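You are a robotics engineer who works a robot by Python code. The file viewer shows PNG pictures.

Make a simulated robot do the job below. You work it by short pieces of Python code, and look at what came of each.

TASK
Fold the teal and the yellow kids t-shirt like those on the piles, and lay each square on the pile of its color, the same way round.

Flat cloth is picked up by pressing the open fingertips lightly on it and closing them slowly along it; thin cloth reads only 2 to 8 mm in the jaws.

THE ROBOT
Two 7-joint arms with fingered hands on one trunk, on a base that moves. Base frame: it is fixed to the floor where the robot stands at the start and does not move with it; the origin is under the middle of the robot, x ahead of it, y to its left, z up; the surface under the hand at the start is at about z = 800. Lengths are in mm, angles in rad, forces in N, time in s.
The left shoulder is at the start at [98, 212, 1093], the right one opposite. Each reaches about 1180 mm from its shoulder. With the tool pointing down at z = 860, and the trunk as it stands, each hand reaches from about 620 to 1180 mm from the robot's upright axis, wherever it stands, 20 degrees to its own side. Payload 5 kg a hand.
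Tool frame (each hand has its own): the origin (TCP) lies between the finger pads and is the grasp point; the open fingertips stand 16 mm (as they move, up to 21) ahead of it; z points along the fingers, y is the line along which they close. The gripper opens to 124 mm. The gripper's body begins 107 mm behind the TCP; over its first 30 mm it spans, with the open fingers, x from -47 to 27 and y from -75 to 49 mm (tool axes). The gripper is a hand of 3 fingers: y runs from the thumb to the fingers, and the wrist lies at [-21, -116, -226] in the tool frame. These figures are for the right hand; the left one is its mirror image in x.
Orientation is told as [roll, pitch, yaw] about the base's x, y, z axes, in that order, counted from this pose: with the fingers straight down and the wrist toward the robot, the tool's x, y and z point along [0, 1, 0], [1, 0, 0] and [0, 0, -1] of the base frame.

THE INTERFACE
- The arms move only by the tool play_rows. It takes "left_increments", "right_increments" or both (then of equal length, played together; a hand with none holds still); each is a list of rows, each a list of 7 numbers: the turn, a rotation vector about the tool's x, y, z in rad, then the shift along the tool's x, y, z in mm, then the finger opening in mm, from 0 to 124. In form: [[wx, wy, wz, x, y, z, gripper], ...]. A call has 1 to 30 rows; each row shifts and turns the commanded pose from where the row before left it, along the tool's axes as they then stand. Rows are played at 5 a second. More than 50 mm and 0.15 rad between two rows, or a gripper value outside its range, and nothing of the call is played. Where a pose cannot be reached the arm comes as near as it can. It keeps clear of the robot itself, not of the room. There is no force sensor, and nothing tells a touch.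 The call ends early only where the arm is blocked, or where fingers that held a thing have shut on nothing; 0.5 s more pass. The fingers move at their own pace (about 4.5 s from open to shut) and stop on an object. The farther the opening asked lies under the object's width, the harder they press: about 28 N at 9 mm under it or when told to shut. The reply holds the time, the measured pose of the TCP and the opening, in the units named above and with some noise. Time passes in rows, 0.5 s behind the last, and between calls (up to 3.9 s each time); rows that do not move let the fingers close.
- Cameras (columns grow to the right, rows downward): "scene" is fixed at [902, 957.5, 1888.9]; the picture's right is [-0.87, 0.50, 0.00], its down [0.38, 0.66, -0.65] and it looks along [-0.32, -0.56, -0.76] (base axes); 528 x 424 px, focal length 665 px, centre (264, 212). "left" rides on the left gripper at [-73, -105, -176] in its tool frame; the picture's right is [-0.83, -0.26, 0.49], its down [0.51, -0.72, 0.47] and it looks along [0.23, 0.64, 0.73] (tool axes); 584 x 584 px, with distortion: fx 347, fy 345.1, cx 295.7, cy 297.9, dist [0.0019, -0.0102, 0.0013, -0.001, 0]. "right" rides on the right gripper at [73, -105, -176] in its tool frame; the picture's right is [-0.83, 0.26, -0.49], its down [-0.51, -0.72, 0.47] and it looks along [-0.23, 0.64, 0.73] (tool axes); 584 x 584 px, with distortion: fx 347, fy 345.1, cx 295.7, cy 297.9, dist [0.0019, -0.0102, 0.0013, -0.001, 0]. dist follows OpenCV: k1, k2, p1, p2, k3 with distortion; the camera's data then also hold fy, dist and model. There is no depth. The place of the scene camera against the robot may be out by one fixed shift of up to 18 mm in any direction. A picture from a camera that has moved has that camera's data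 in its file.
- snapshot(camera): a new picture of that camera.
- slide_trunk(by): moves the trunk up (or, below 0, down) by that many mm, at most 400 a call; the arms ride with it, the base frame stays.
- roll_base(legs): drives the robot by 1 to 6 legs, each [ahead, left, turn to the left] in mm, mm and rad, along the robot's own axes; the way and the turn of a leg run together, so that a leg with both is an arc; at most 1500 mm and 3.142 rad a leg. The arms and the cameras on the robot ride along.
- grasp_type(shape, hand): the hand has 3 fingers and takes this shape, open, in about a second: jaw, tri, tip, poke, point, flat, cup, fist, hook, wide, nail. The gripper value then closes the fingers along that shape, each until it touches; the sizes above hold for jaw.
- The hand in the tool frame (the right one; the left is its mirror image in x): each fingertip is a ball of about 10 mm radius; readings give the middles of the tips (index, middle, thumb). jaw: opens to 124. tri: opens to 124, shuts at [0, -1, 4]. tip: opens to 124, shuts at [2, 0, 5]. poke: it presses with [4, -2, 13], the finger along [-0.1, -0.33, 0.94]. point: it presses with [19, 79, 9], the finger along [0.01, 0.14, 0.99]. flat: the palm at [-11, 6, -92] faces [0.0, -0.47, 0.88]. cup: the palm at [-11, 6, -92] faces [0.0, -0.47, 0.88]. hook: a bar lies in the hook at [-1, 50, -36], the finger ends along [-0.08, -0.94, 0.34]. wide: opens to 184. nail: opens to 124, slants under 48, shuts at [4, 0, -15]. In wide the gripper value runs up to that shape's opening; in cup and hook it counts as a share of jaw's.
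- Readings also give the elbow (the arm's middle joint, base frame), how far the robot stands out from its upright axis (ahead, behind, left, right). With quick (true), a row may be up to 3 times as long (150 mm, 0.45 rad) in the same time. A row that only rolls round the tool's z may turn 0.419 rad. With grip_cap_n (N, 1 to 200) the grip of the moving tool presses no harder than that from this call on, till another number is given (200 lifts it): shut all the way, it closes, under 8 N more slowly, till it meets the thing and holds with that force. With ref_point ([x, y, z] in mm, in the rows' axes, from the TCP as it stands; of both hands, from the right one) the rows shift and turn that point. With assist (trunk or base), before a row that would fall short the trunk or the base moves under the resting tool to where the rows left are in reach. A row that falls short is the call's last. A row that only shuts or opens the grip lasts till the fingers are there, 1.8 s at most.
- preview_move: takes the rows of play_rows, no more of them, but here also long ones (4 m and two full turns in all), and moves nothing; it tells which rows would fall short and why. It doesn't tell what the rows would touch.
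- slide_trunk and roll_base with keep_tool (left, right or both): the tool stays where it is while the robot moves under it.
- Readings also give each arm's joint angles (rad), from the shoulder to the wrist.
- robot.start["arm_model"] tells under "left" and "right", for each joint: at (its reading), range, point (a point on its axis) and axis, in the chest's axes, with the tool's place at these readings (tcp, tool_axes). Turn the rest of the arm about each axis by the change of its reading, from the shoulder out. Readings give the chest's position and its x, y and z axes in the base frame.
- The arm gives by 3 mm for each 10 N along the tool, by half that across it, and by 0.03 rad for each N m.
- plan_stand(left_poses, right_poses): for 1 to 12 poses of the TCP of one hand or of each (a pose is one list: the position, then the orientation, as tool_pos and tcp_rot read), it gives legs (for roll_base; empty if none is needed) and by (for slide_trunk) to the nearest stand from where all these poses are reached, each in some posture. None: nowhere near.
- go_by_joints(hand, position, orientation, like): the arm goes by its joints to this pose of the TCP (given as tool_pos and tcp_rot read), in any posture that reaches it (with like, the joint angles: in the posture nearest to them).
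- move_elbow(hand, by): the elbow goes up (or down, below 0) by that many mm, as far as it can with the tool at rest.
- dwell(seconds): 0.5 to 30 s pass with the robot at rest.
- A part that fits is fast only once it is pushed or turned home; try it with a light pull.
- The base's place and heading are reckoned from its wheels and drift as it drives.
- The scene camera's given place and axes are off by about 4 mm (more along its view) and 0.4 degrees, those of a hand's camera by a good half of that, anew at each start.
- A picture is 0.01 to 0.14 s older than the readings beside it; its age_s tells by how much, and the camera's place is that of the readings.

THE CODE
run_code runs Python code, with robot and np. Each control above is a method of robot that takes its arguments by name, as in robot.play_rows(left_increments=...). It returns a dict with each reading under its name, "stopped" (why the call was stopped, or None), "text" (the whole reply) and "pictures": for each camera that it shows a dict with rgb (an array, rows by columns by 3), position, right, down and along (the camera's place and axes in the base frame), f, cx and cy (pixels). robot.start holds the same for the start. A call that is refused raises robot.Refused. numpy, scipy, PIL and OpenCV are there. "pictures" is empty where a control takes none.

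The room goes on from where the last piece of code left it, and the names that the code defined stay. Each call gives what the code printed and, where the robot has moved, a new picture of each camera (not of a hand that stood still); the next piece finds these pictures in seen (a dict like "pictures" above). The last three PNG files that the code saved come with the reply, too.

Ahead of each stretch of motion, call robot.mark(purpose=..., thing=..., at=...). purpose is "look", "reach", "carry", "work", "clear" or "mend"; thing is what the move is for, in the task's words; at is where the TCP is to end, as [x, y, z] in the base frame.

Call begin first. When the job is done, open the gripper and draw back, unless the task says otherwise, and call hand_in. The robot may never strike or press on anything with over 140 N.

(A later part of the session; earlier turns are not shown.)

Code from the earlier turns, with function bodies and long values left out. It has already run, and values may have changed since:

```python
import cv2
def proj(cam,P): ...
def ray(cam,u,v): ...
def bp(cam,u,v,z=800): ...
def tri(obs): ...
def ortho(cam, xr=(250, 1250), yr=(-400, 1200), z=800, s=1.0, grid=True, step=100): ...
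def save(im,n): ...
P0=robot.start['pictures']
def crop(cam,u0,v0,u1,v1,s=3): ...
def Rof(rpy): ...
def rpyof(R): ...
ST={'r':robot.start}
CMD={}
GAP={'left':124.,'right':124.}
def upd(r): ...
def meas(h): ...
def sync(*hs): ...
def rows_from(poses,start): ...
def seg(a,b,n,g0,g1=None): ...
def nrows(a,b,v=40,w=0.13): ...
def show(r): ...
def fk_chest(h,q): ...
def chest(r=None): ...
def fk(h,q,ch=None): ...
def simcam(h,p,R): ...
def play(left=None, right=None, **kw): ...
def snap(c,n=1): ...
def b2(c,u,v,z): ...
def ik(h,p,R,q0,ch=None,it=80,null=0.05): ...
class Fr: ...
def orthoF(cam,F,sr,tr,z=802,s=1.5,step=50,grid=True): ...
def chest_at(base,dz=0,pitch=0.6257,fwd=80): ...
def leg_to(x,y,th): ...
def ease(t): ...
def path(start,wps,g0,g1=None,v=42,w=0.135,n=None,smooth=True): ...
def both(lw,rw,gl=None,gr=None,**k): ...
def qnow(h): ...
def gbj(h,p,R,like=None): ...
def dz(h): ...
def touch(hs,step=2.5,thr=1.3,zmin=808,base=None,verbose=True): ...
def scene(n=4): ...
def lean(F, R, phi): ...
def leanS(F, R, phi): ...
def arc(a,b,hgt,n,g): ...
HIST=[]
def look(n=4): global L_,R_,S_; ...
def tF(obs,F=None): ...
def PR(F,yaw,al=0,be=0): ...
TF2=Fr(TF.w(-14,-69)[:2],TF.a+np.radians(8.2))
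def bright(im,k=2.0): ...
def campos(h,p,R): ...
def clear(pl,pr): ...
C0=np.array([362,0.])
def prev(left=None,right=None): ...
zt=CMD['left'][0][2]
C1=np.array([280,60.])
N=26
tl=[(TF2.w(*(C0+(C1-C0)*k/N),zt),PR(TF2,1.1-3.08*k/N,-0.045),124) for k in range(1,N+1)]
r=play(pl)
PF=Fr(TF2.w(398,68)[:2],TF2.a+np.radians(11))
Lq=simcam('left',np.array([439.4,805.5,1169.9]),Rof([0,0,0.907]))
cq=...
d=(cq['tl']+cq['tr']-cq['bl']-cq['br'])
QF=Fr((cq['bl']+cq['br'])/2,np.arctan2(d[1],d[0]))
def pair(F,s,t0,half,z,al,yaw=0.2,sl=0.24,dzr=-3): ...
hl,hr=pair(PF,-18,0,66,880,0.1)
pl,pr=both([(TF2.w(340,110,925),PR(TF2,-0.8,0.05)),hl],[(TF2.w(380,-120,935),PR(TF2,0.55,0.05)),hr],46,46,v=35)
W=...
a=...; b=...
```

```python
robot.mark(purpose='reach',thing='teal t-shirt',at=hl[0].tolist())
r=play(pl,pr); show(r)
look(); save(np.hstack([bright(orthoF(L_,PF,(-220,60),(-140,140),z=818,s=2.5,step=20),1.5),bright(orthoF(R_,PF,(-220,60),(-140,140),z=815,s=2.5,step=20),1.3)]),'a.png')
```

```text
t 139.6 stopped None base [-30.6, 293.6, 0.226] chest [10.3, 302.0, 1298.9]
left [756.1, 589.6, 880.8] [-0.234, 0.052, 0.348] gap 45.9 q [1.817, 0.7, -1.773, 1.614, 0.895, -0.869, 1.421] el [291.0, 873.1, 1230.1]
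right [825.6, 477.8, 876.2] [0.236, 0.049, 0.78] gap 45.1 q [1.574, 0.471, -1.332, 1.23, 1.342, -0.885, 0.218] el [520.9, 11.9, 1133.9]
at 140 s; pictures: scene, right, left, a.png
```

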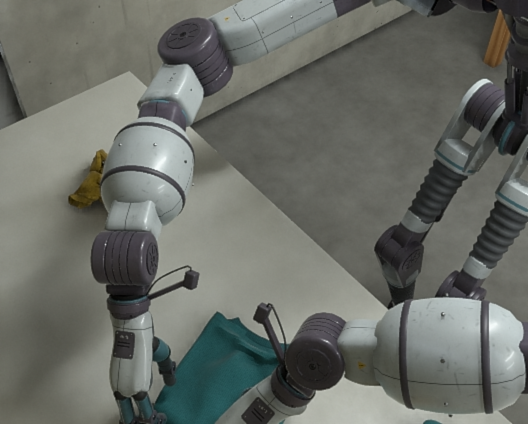

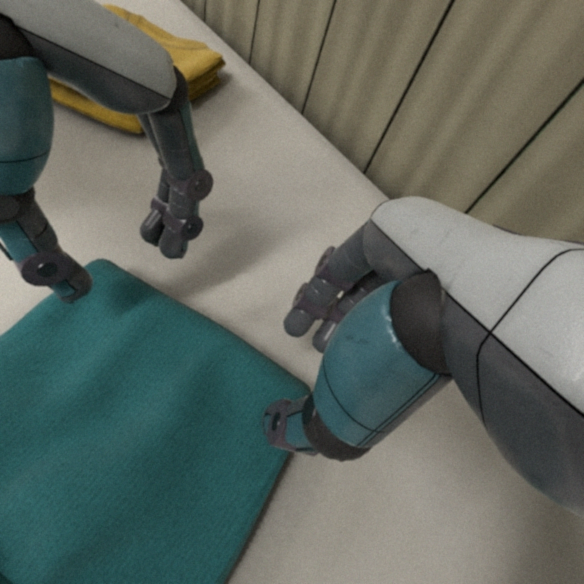

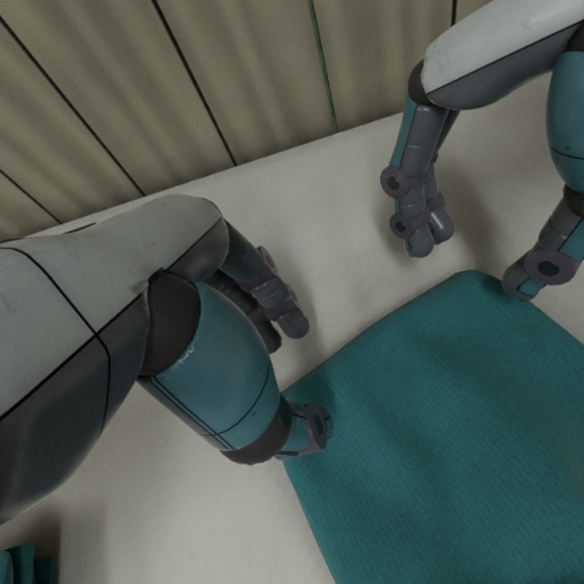

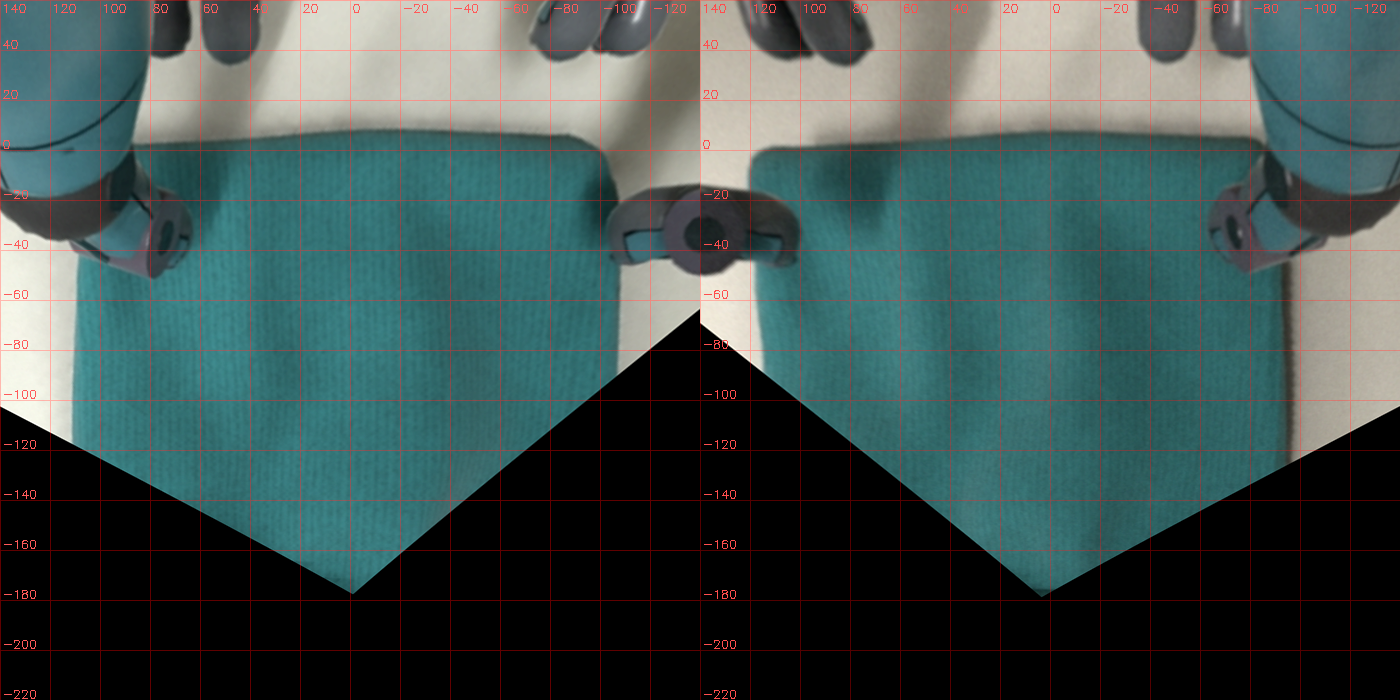

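```python
RL,RR=hl[1],hr[1]
pl,pr=both([(PF.w(-15,72,831),RL)],[(PF.w(-12,-62,827),RR)],46,46,v=12)
r=play(pl,pr); print(dz('left'),dz('right'))
need=[h for h in('left','right') if dz(h)<1.8]
if need: r=touch(need,step=2,thr=1.8,zmin=818)
zl,zr=CMD['left'][0][2],CMD['right'][0][2]
robot.mark(purpose='carry',thing='teal t-shirt',at=QF.w(-8,66,864).tolist())
pl=seg(CMD['left'],(PF.w(-33,74,zl-1.5),RL),10,46,0); pr=seg(CMD['right'],(PF.w(-30,-64,zr-1.5),RR),10,46,0)
pl+=[pl[-1]]*2; pr+=[pr[-1]]*2
r=play(pl,pr); show(r); print(dz('left'),dz('right'),r['left_fingertips'],r['right_fingertips'])
look(); save(np.hstack([bright(crop(R_,0,170,380,460,2.2),1.6),bright(crop(L_,204,170,584,460,2.2),1.8)]),'a.png')
```

```text
1.1000000000000227 -0.6000000000000227
[('left', np.float64(829.0), np.float64(1.5), 45.5, [-0.234, 0.053]), ('right', np.float64(825.0), np.float64(0.8), 44.8, [0.236, 0.049])]
[('left', np.float64(827.0), np.float64(2.6), 45.9, [-0.234, 0.052]), ('right', np.float64(823.0), np.float64(2.3), 46.2, [0.234, 0.047])]
t 145.9 stopped None base [-30.5, 293.7, 0.226] chest [9.8, 302.2, 1299.2]
left [739.3, 588.4, 828.7] [-0.235, 0.049, 0.347] gap 9.6 q [1.738, 0.703, -1.777, 1.613, 0.796, -0.836, 1.475] el [283.9, 873.1, 1200.0]
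right [815.3, 473.1, 823.6] [0.236, 0.047, 0.78] gap 9.2 q [1.515, 0.469, -1.347, 1.213, 1.319, -0.82, 0.201] el [511.1, 10.8, 1109.8]
3.2000000000000455 2.1000000000000227 [[-8.2, 14.0, 5.0], [15.0, 14.1, 4.3], [-2.0, -9.2, 0.9]] [[10.0, 15.5, 4.7], [-15.2, 13.0, 4.1], [4.0, -7.9, 1.4]]
at 146 s; pictures: scene, right, left, a.png
```

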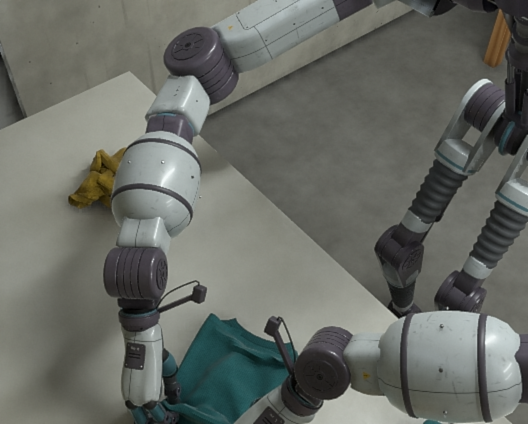

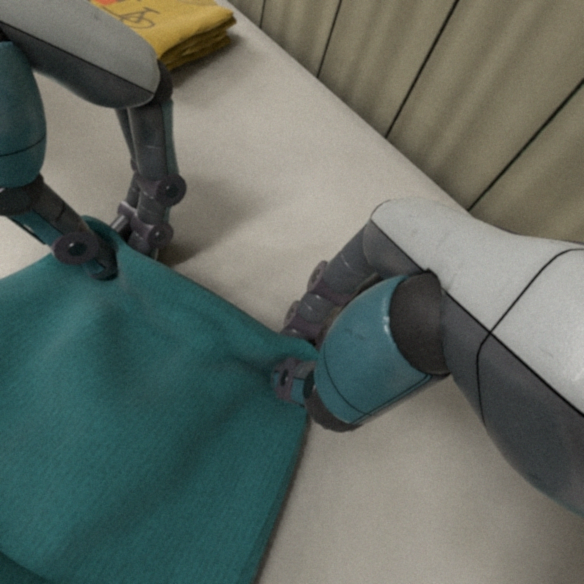

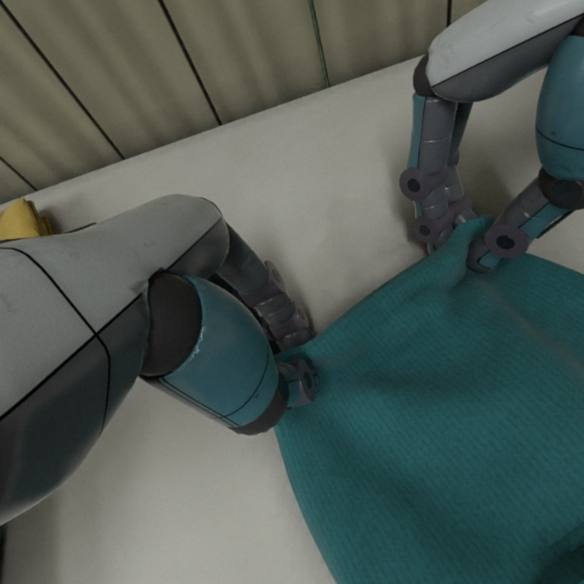

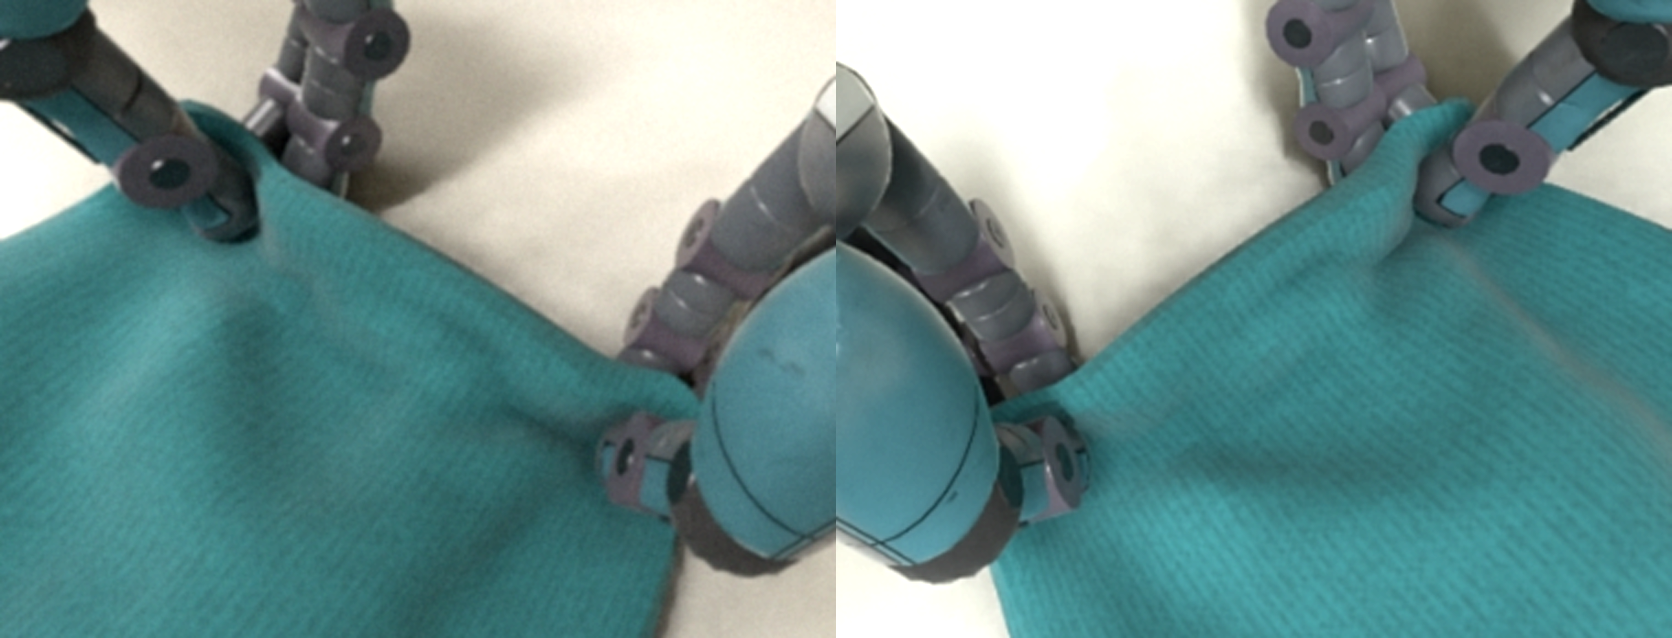

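```python
W=[pair(PF,-45,5,69,880,0.07),pair(PF,-85,5,69,990,0.0),pair(PF,-110,15,69,1105,-0.05)]
pl,pr=both([w[0] for w in W],[w[1] for w in W],0,0,v=22)
print(len(pl),clear(pl,pr),prev(pl,pr))
r=play(pl,pr); show(r)
look(); save(bright(crop(S_,60,180,340,424,4),1.5),'a.png')
```

```text
14 69 every row is in reach
t 149.5 stopped None base [-30.6, 293.7, 0.226] chest [10.4, 302.4, 1299.5]
left [668.3, 556.4, 1106.5] [-0.234, -0.093, 0.381] gap 6.7 q [2.056, 0.852, -1.651, 2.053, 0.909, -1.21, 1.567] el [236.0, 917.9, 1323.1]
right [741.9, 438.4, 1100.7] [0.236, -0.098, 0.752] gap 5.5 q [1.726, 0.726, -1.234, 1.749, 1.278, -1.018, 0.553] el [506.0, -99.9, 1217.1]
at 152 s; pictures: scene, right, left, a.png
```

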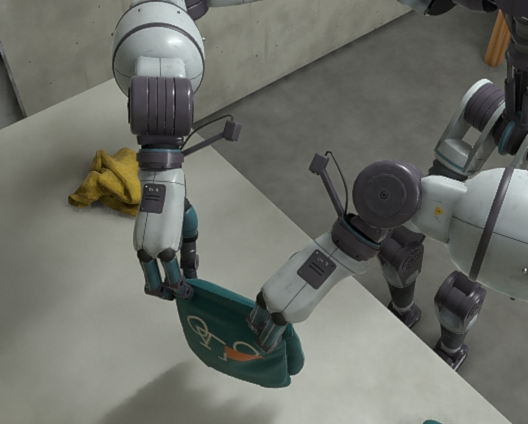

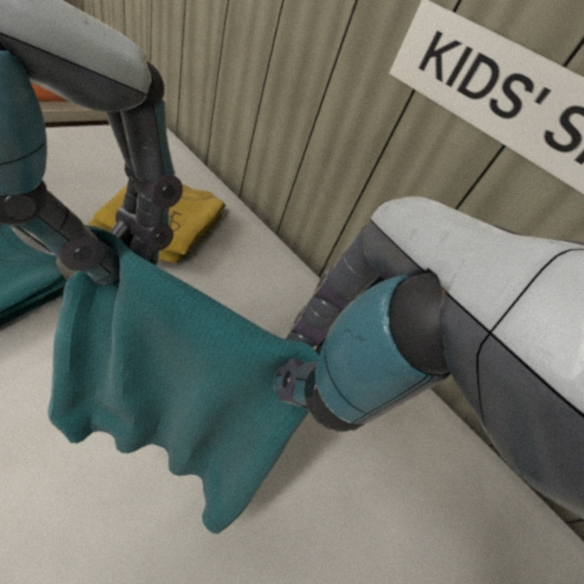

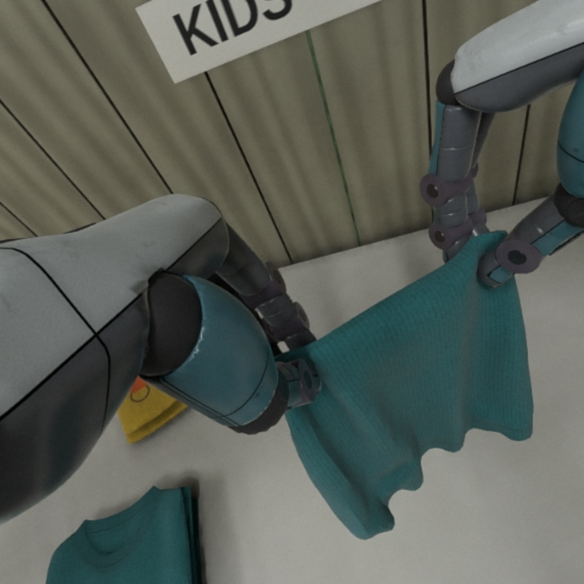

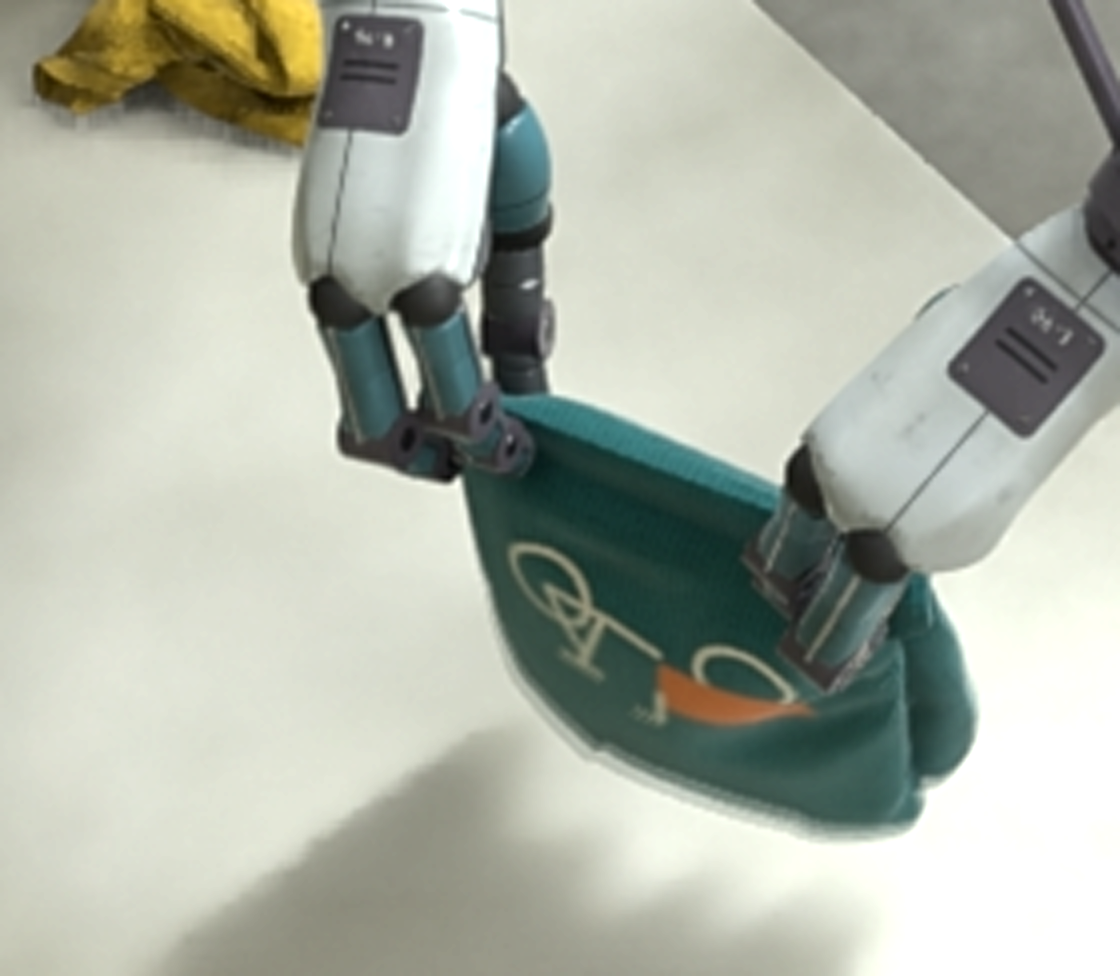

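```python
show(ST['r']); print(CMD['left'][0],CMD['right'][0],GAP)
look(3)
for a,b in[((365,539),(76,443)),((525,440),(216,533)),((417,489),(128,452)),((457,451),(180,476))]: print(tF([(L_,*a),(R_,*b)],PF))
for n,uv in dict(cl=(83,520),cr=(153,486),tr=(185,488)).items(): print(n,QF.l(bp(L_,*uv,832)).round(1))
print(tF([(L_,153,486),(Lq,445.5,307)],QF),tF([(L_,83,520),(Lq,379,316)],QF))
save(np.hstack([bright(crop(R_,0,200,340,560,2.4),1.6),bright(crop(L_,244,200,584,560,2.4),1.8)]),'a.png')
```

```text
t 149.5 stopped None base [-30.6, 293.7, 0.226] chest [10.4, 302.4, 1299.5]
left [668.3, 556.4, 1106.5] [-0.234, -0.093, 0.381] gap 6.7 q [2.056, 0.852, -1.651, 2.053, 0.909, -1.21, 1.567] el [236.0, 917.9, 1323.1]
right [741.9, 438.4, 1100.7] [0.236, -0.098, 0.752] gap 5.5 q [1.726, 0.726, -1.234, 1.749, 1.278, -1.018, 0.553] el [506.0, -99.9, 1217.1]
[ 669.75090257  555.27476872 1105.        ] [ 743.49152679  438.62863573 1102.        ] {'left': np.float64(0.0), 'right': np.float64(0.0)}
(array([-152.8,  116.7,  817.4]), array([0.6, 0.6]))
(array([-168.7,  -66.8,  898.8]), array([1.4, 1.4]))
(array([-153.1,   44.3,  896.1]), array([2.2, 2.2]))
(array([-144.5,  -10.2,  892.7]), array([1.3, 1.3]))
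cl [242.7  57.2]
cr [241.9 -52.9]
tr [ 218.  -100.6]
(array([242.5, -51.5, 829.6]), array([0.6, 0.6])) (array([238.5,  51.7, 837.7]), array([1., 1.]))
at 152 s; pictures: a.png
```

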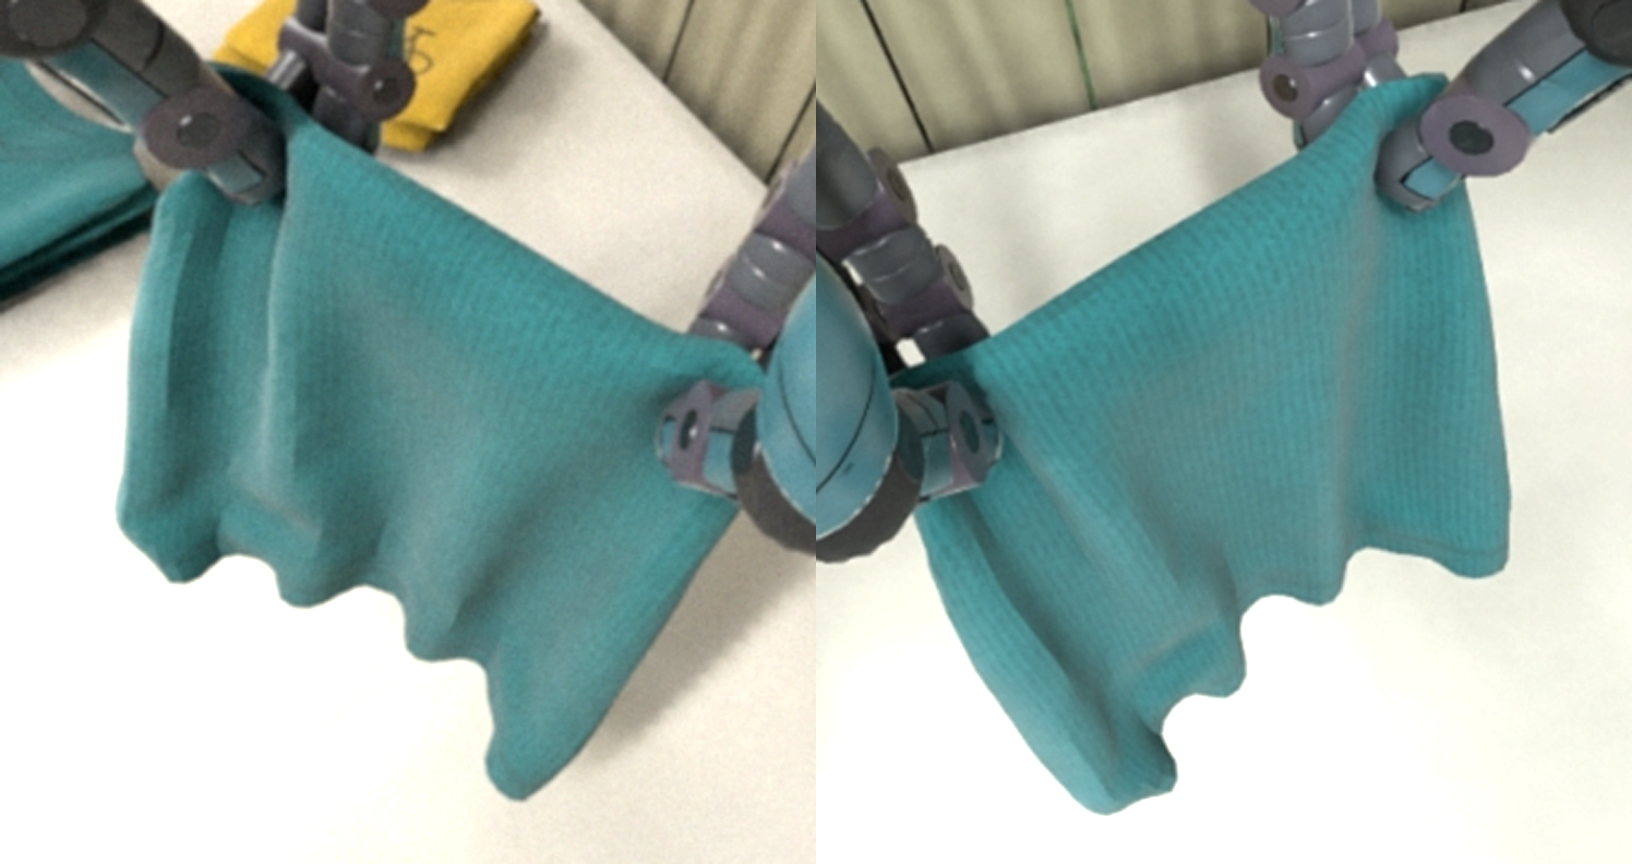

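```python
robot.mark(purpose='carry',thing='teal t-shirt',at=QF.w(10,72,865).tolist())
mid=Fr((PF.w(-110,15)[:2]+QF.w(290,3.5)[:2])/2,(PF.a+QF.a)/2)
W=[pair(mid,0,0,69,1105,-0.05),pair(QF,292,-10,69,1090,-0.05),pair(QF,284,3.5,69,1052,-0.07)]
pl,pr=both([w[0] for w in W],[w[1] for w in W],0,0,v=22)
W2=[pair(QF,262,3.5,69,1042,-0.1),pair(QF,215,3.5,69,1040,-0.18),pair(QF,157,3.5,69,1026,-0.3)]
a=path(pl[-1][:2],[w[0] for w in W2],0,v=16); b=path(pr[-1][:2],[w[1] for w in W2],0,v=16,n=len(a))
pl+=a; pr+=b
t=prev(pl,pr); print(len(pl),len(pr),clear(pl,pr),t)
if t.startswith('every'):
    r=play(pl,pr); show(r)
    look(2); save(np.hstack([bright(crop(R_,0,150,380,584,2.1),1.6),bright(crop(L_,204,150,584,584,2.1),1.8)]),'a.png')
```

```text
31 31 71 every row is in reach (every 2. row)
t 159.0 stopped None base [-30.6, 293.7, 0.226] chest [10.8, 302.6, 1299.2]
left [516.4, 927.6, 1026.0] [-0.25, -0.337, 0.354] gap 6.7 q [1.819, 1.604, -1.663, 2.014, 0.834, -0.452, 1.037] el [-109.1, 984.2, 1286.0]
right [579.1, 804.5, 1021.9] [0.251, -0.335, 0.595] gap 5.5 q [1.73, 0.086, -1.546, 1.648, 0.44, -1.072, 1.471] el [533.0, 200.9, 1184.0]
at 160 s; pictures: scene, right, left, a.png
```

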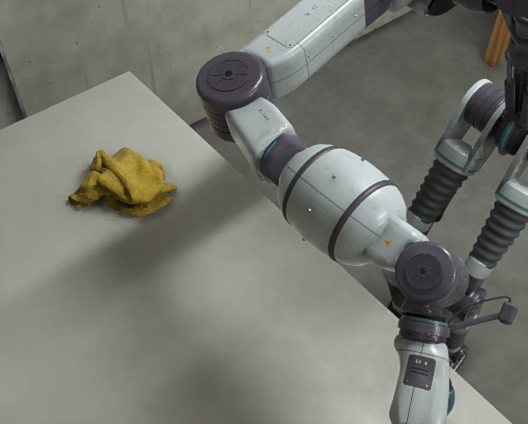

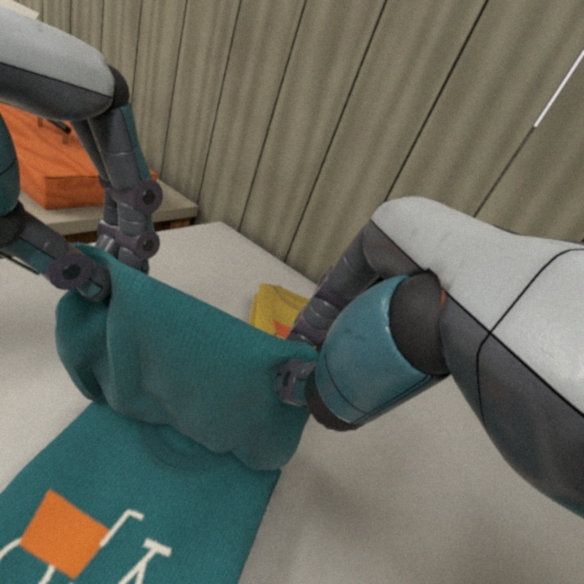

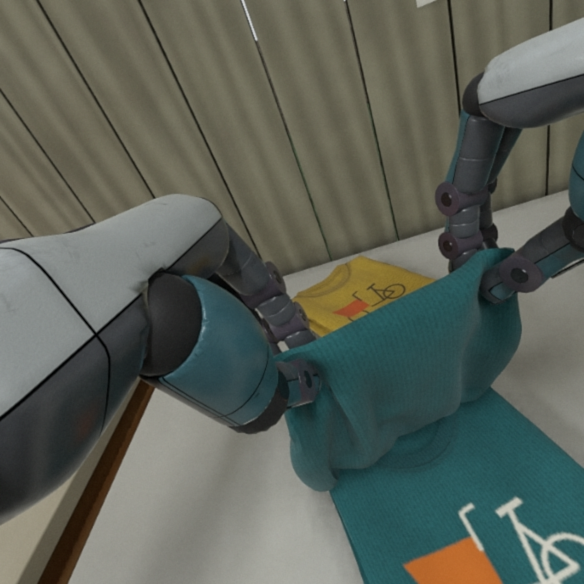

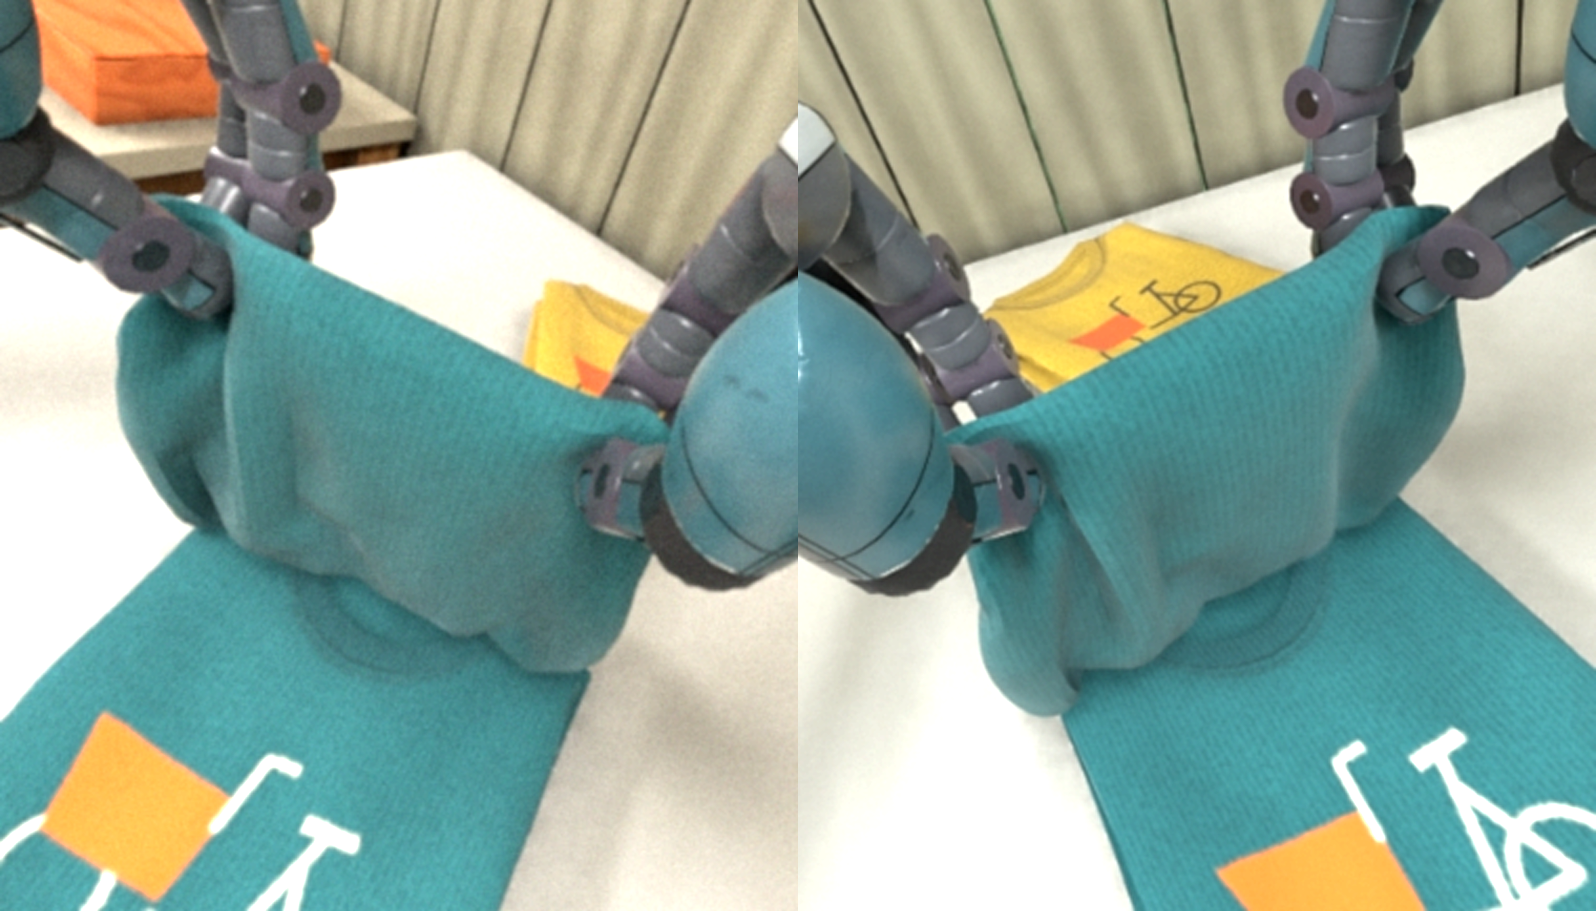

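```python
W2=[pair(QF,98,3.5,69,990,-0.42),pair(QF,52,3.5,69,941,-0.55),pair(QF,24,3.5,69,894,-0.65),pair(QF,12,3.5,69,868,-0.7)]
pl,pr=both([w[0] for w in W2],[w[1] for w in W2],0,0,v=16)
t=prev(pl,pr); print(len(pl),len(pr),clear(pl,pr),t)
if t.startswith('every'):
    r=play(pl,pr); show(r); print(dz('left'),dz('right'))
    look(3); save(np.hstack([bright(orthoF(L_,QF,(-60,320),(-140,140),z=850,s=2.2,step=20),1.5),bright(orthoF(R_,QF,(-60,320),(-140,140),z=848,s=2.2,step=20),1.3)]),'a.png')
```

```text
14 14 54 every row is in reach
t 163.0 stopped None base [-30.5, 293.7, 0.226] chest [10.5, 302.1, 1299.4]
left [387.0, 860.6, 869.9] [-0.325, -0.724, 0.483] gap 6.3 q [1.614, 1.609, -2.185, 2.152, -1.112, -0.911, 2.67] el [-123.9, 980.0, 1269.0]
right [449.2, 737.6, 864.5] [0.313, -0.726, 0.469] gap 5.2 q [1.37, 0.14, -1.826, 1.848, -0.511, -1.318, 1.89] el [467.1, 157.1, 1019.0]
1.8999999999999773 -0.5
at 165 s; pictures: scene, right, left, a.png
```

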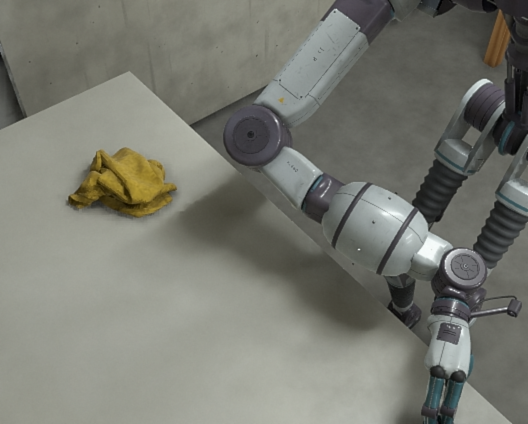

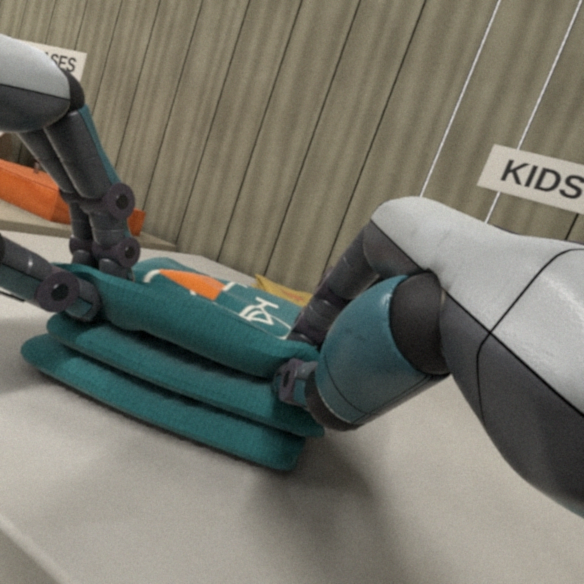

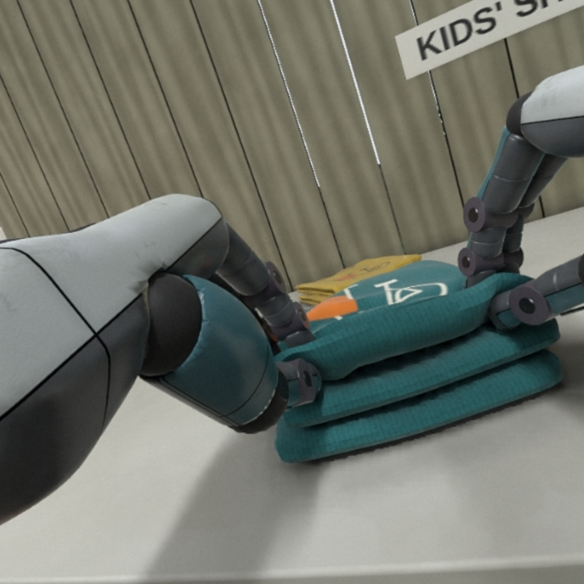

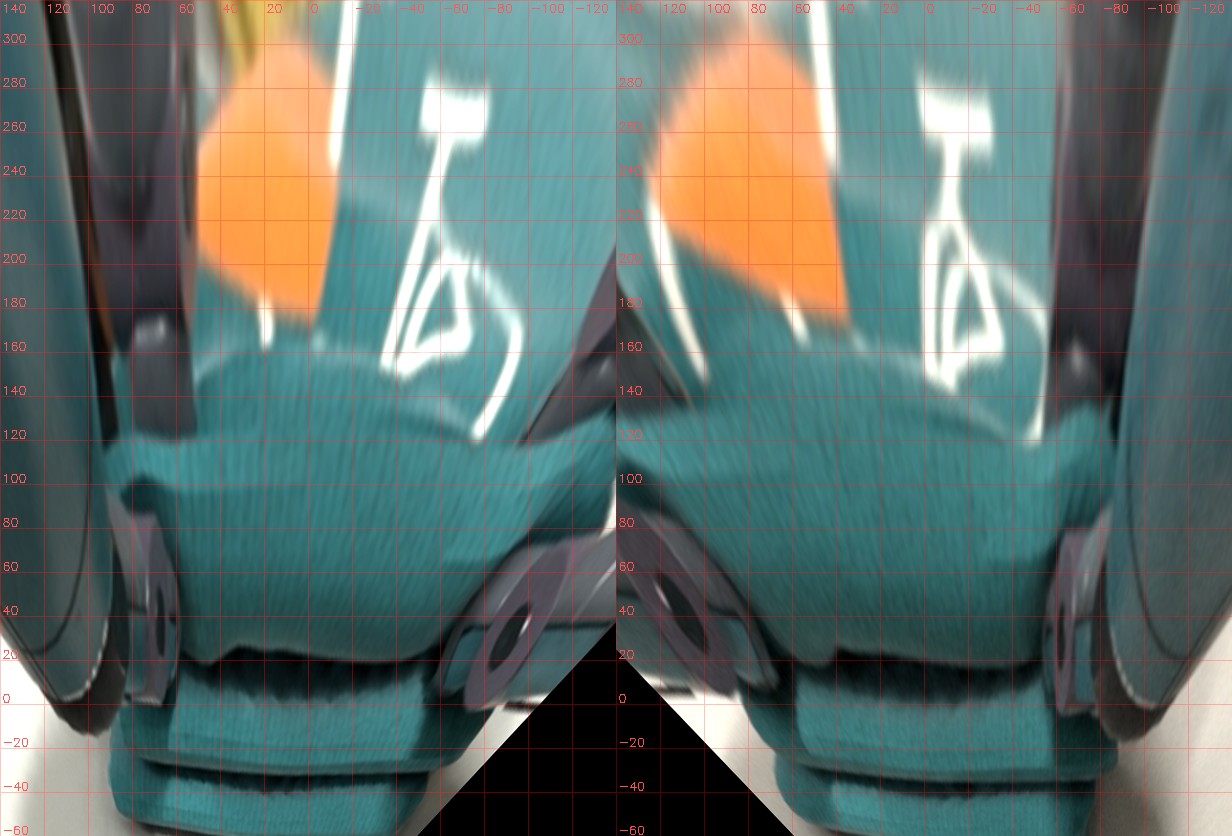

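```python
def fromortho(cam,F,s,t,z): return proj(cam,F.w(s,t,z))
for n,a,b in[('saddle',(268,-66),(266,-12)),('hub',(163,-69),(160,-31)),('boxLR',(176,-2),(174,35))]:
    print(n,tF([(L_,*fromortho(L_,QF,*a,850)),(R_,*fromortho(R_,QF,*b,848))],QF))
for n,uv in dict(saddle=(438.5,393),hub=(450,431),boxLR=(411,423)).items(): print('pile',n,QF.l(bp(Lq,*uv,838)).round())
print('pile corner',tF([(L_,284,461),(R_,22,352)],QF),tF([(L_,561,385),(R_,292,470)],QF))
```

```text
saddle (array([112.4, -24.8, 879.2]), array([1.7, 1.7]))
hub (array([ 68.7, -36. , 872.5]), array([1.7, 1.7]))
boxLR (array([ 80. ,  13.2, 872.2]), array([1.6, 1.6]))
pile saddle [106. -31.]
pile hub [ 57. -41.]
pile boxLR [66.  8.]
pile corner (array([  1.3,  96.1, 818.5]), array([0.2, 0.2])) (array([  5.3, -84.3, 802.1]), array([0.1, 0.1]))
at 165 s; pictures: none, as the robot has not moved
```

```python
w1=pair(QF,2,1,69,867,-0.7); w2=pair(QF,-2,1,69,872,-0.7); w3=pair(QF,-45,1,75,890,-0.62); w4=pair(QF,-20,1,100,980,-0.3); w5=pair(QF,90,1,125,1060,0.0,yaw=0.35,sl=0.2)
pl,pr=both([w1[0]],[w1[1]],0,0,v=5); r=play(pl,pr)
robot.mark(purpose='clear',thing='teal t-shirt',at=w5[0][0].tolist())
pl=seg(w1[0],w2[0],5,0,26)+[(*w2[0],26)]; pr=seg(w1[1],w2[1],5,0,26)+[(*w2[1],26)]
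pl+=seg(w2[0],w3[0],4,26); pr+=seg(w2[1],w3[1],4,26)
a=path(w3[0],[w4[0],w5[0]],26,v=35); pl+=a; pr+=path(w3[1],[w4[1],w5[1]],26,v=35,n=len(a))
t=prev(pl,pr); print(len(pl),len(pr),clear(pl,pr),t)
if t.startswith('every'):
    r=play(pl,pr); show(r)
    look(4); save(np.hstack([bright(orthoF(L_,QF,(-60,320),(-160,160),z=858,s=2.2,step=20),1.5),bright(orthoF(R_,QF,(-60,320),(-160,160),z=856,s=2.2,step=20),1.3)]),'a.png')
```

```text
17 17 54 every row is in reach
t 172.2 stopped None base [-30.6, 293.7, 0.226] chest [10.2, 302.4, 1298.6]
left [433.6, 944.7, 1060.2] [-0.187, -0.066, 0.133] gap 23.3 q [0.176, 2.269, -0.459, 1.96, 0.298, 0.194, 1.934] el [-12.9, 900.9, 1572.9]
right [547.6, 721.8, 1054.1] [0.19, -0.07, 0.819] gap 25.5 q [1.813, 0.209, -1.47, 1.749, 0.934, -1.117, 1.091] el [550.0, 144.0, 1225.9]
at 172 s; pictures: scene, right, left, a.png
```

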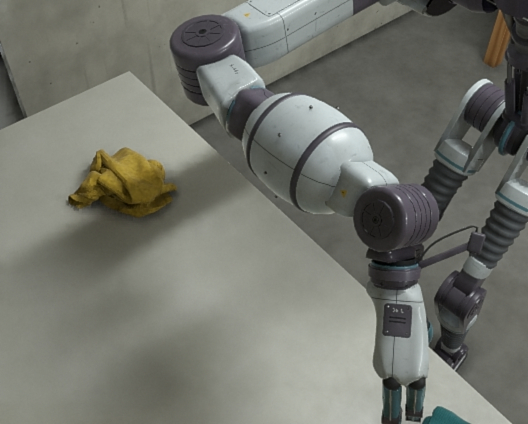

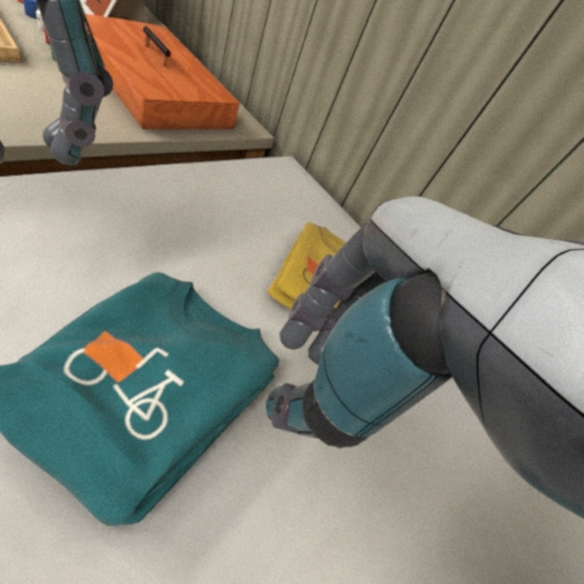

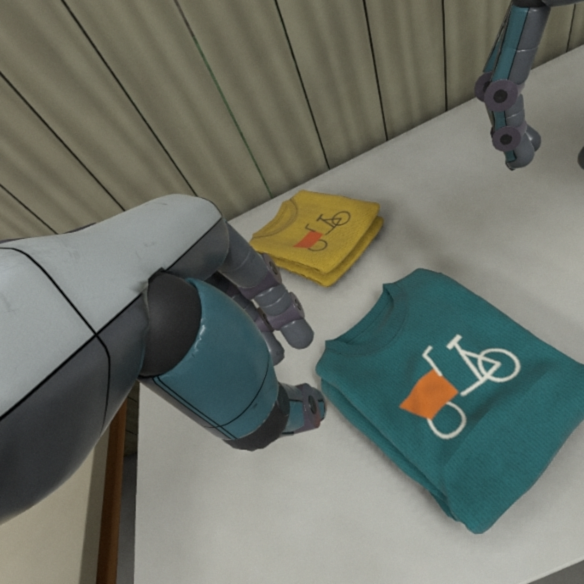

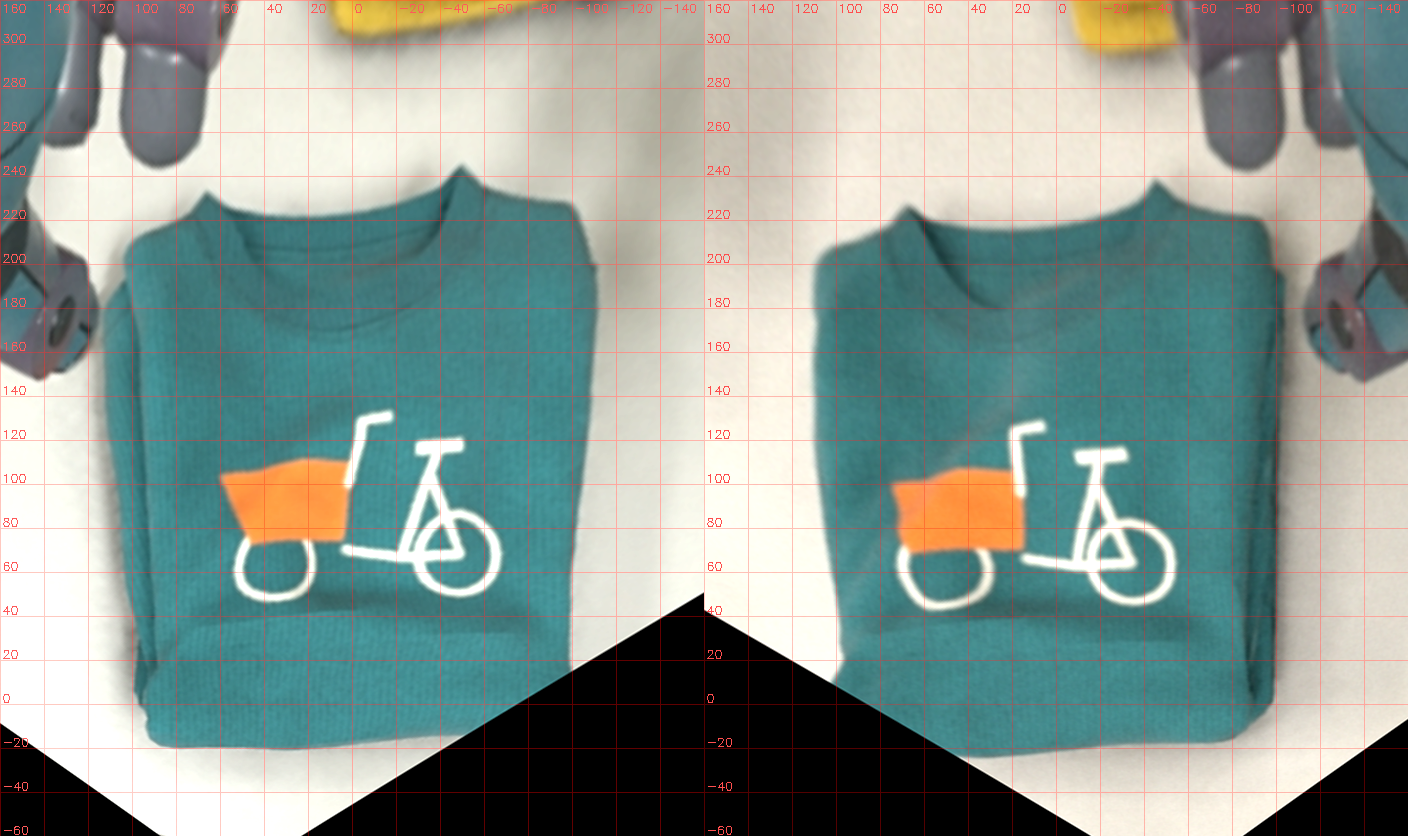

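```python
Yc=np.array([670,-75,830.])
def cropP(cam,P,rad=150,out=700):
    uv=proj(cam,P); d=np.linalg.norm(P-cam['position']); r=cam['f']*rad/d*1.1
    M=np.array([[out/(2*r),0,out/2-uv[0]*out/(2*r)],[0,out/(2*r),out/2-uv[1]*out/(2*r)]])
    return cv2.warpAffine(np.ascontiguousarray(cam['rgb']),M,(out,out),flags=cv2.INTER_CUBIC),M
cands=[]
for i,hh in enumerate(HIST):
    for nm,c in zip('SLR',hh):
        if nm=='S': continue
        uv=proj(c,Yc)
        if 30<uv[0]<554 and 30<uv[1]<554:
            im,_=cropP(c,Yc,130,100); y=((im[...,0].astype(int)-im[...,2])>50).mean()
            cands.append((i,nm,round(y,2),round(np.linalg.norm(Yc-c['position'])),c['position'].round()))
for c in cands: print(c)
S_=scene(12); save(bright(crop(S_,55,135,190,230,9),1.4),'a.png')
```

```text
(0, 'L', np.float64(0.32), 567, array([ 408.,  390., 1024.]))
(1, 'L', np.float64(0.26), 478, array([ 433.,  292., 1024.]))
(2, 'L', np.float64(0.29), 477, array([ 434.,  291., 1025.]))
(3, 'L', np.float64(0.28), 477, array([ 434.,  292., 1024.]))
(4, 'L', np.float64(0.09), 760, array([ 315.,  567., 1031.]))
(5, 'L', np.float64(0.08), 760, array([ 315.,  567., 1031.]))
(6, 'L', np.float64(0.06), 744, array([318., 558., 999.]))
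(7, 'L', np.float64(0.14), 744, array([318., 558., 999.]))
(8, 'L', np.float64(0.07), 740, array([319., 554., 998.]))
(9, 'L', np.float64(0.13), 740, array([319., 554., 998.]))
(10, 'L', np.float64(0.13), 740, array([319., 554., 998.]))
(22, 'L', np.float64(0.29), 720, array([ 610.,  590., 1100.]))
at 172 s; pictures: a.png
```

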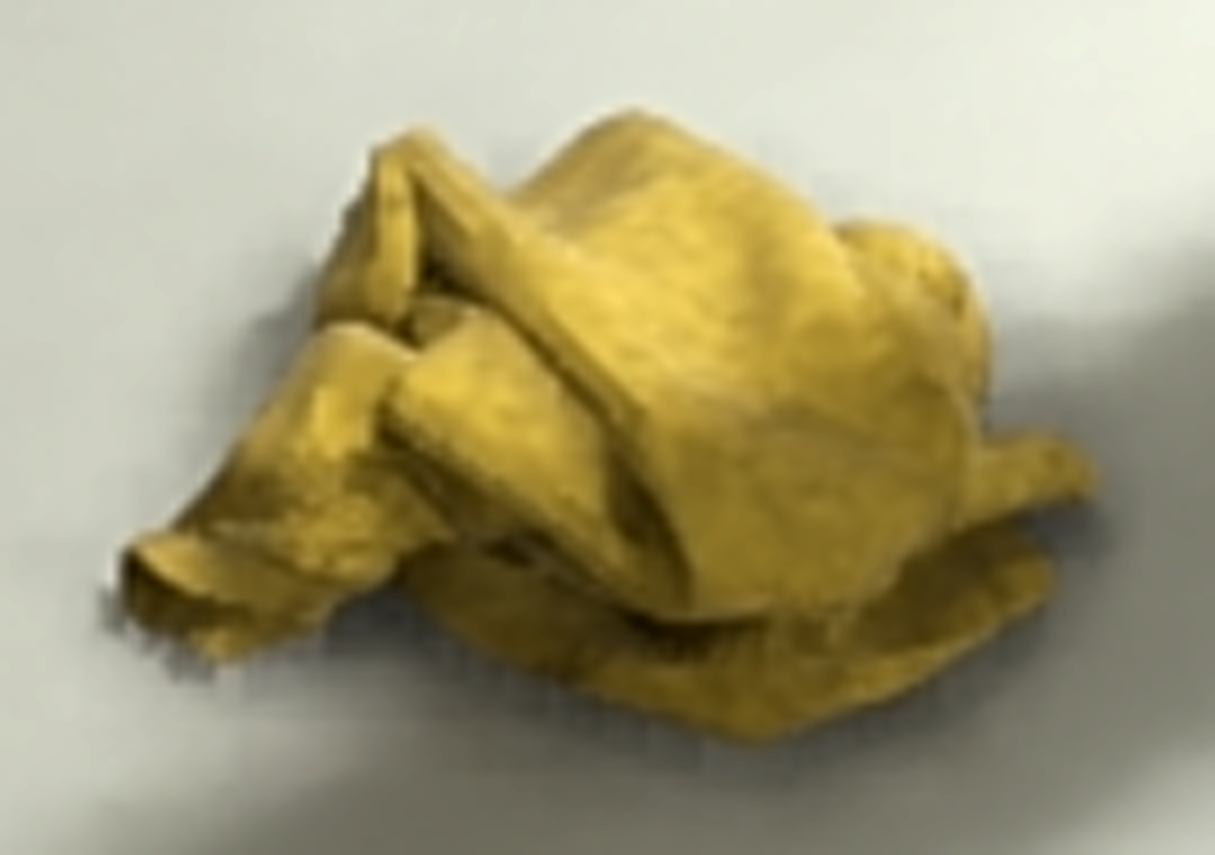

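```python
c=dict(HIST[1][1]); c['rgb']=np.mean([HIST[i][1]['rgb'] for i in(1,2,3)],0).astype(np.uint8); Ly=c
save(bright(cropP(Ly,Yc,130,1000)[0],1.8),'a.png'); save(bright(cropP(HIST[22][1],Yc,140,1000)[0],1.8),'b.png'); save(bright(cropP(P0['right'],Yc,130,1000)[0],1.2),'c.png')
```

```text
at 172 s; pictures: a.png, b.png, c.png
```

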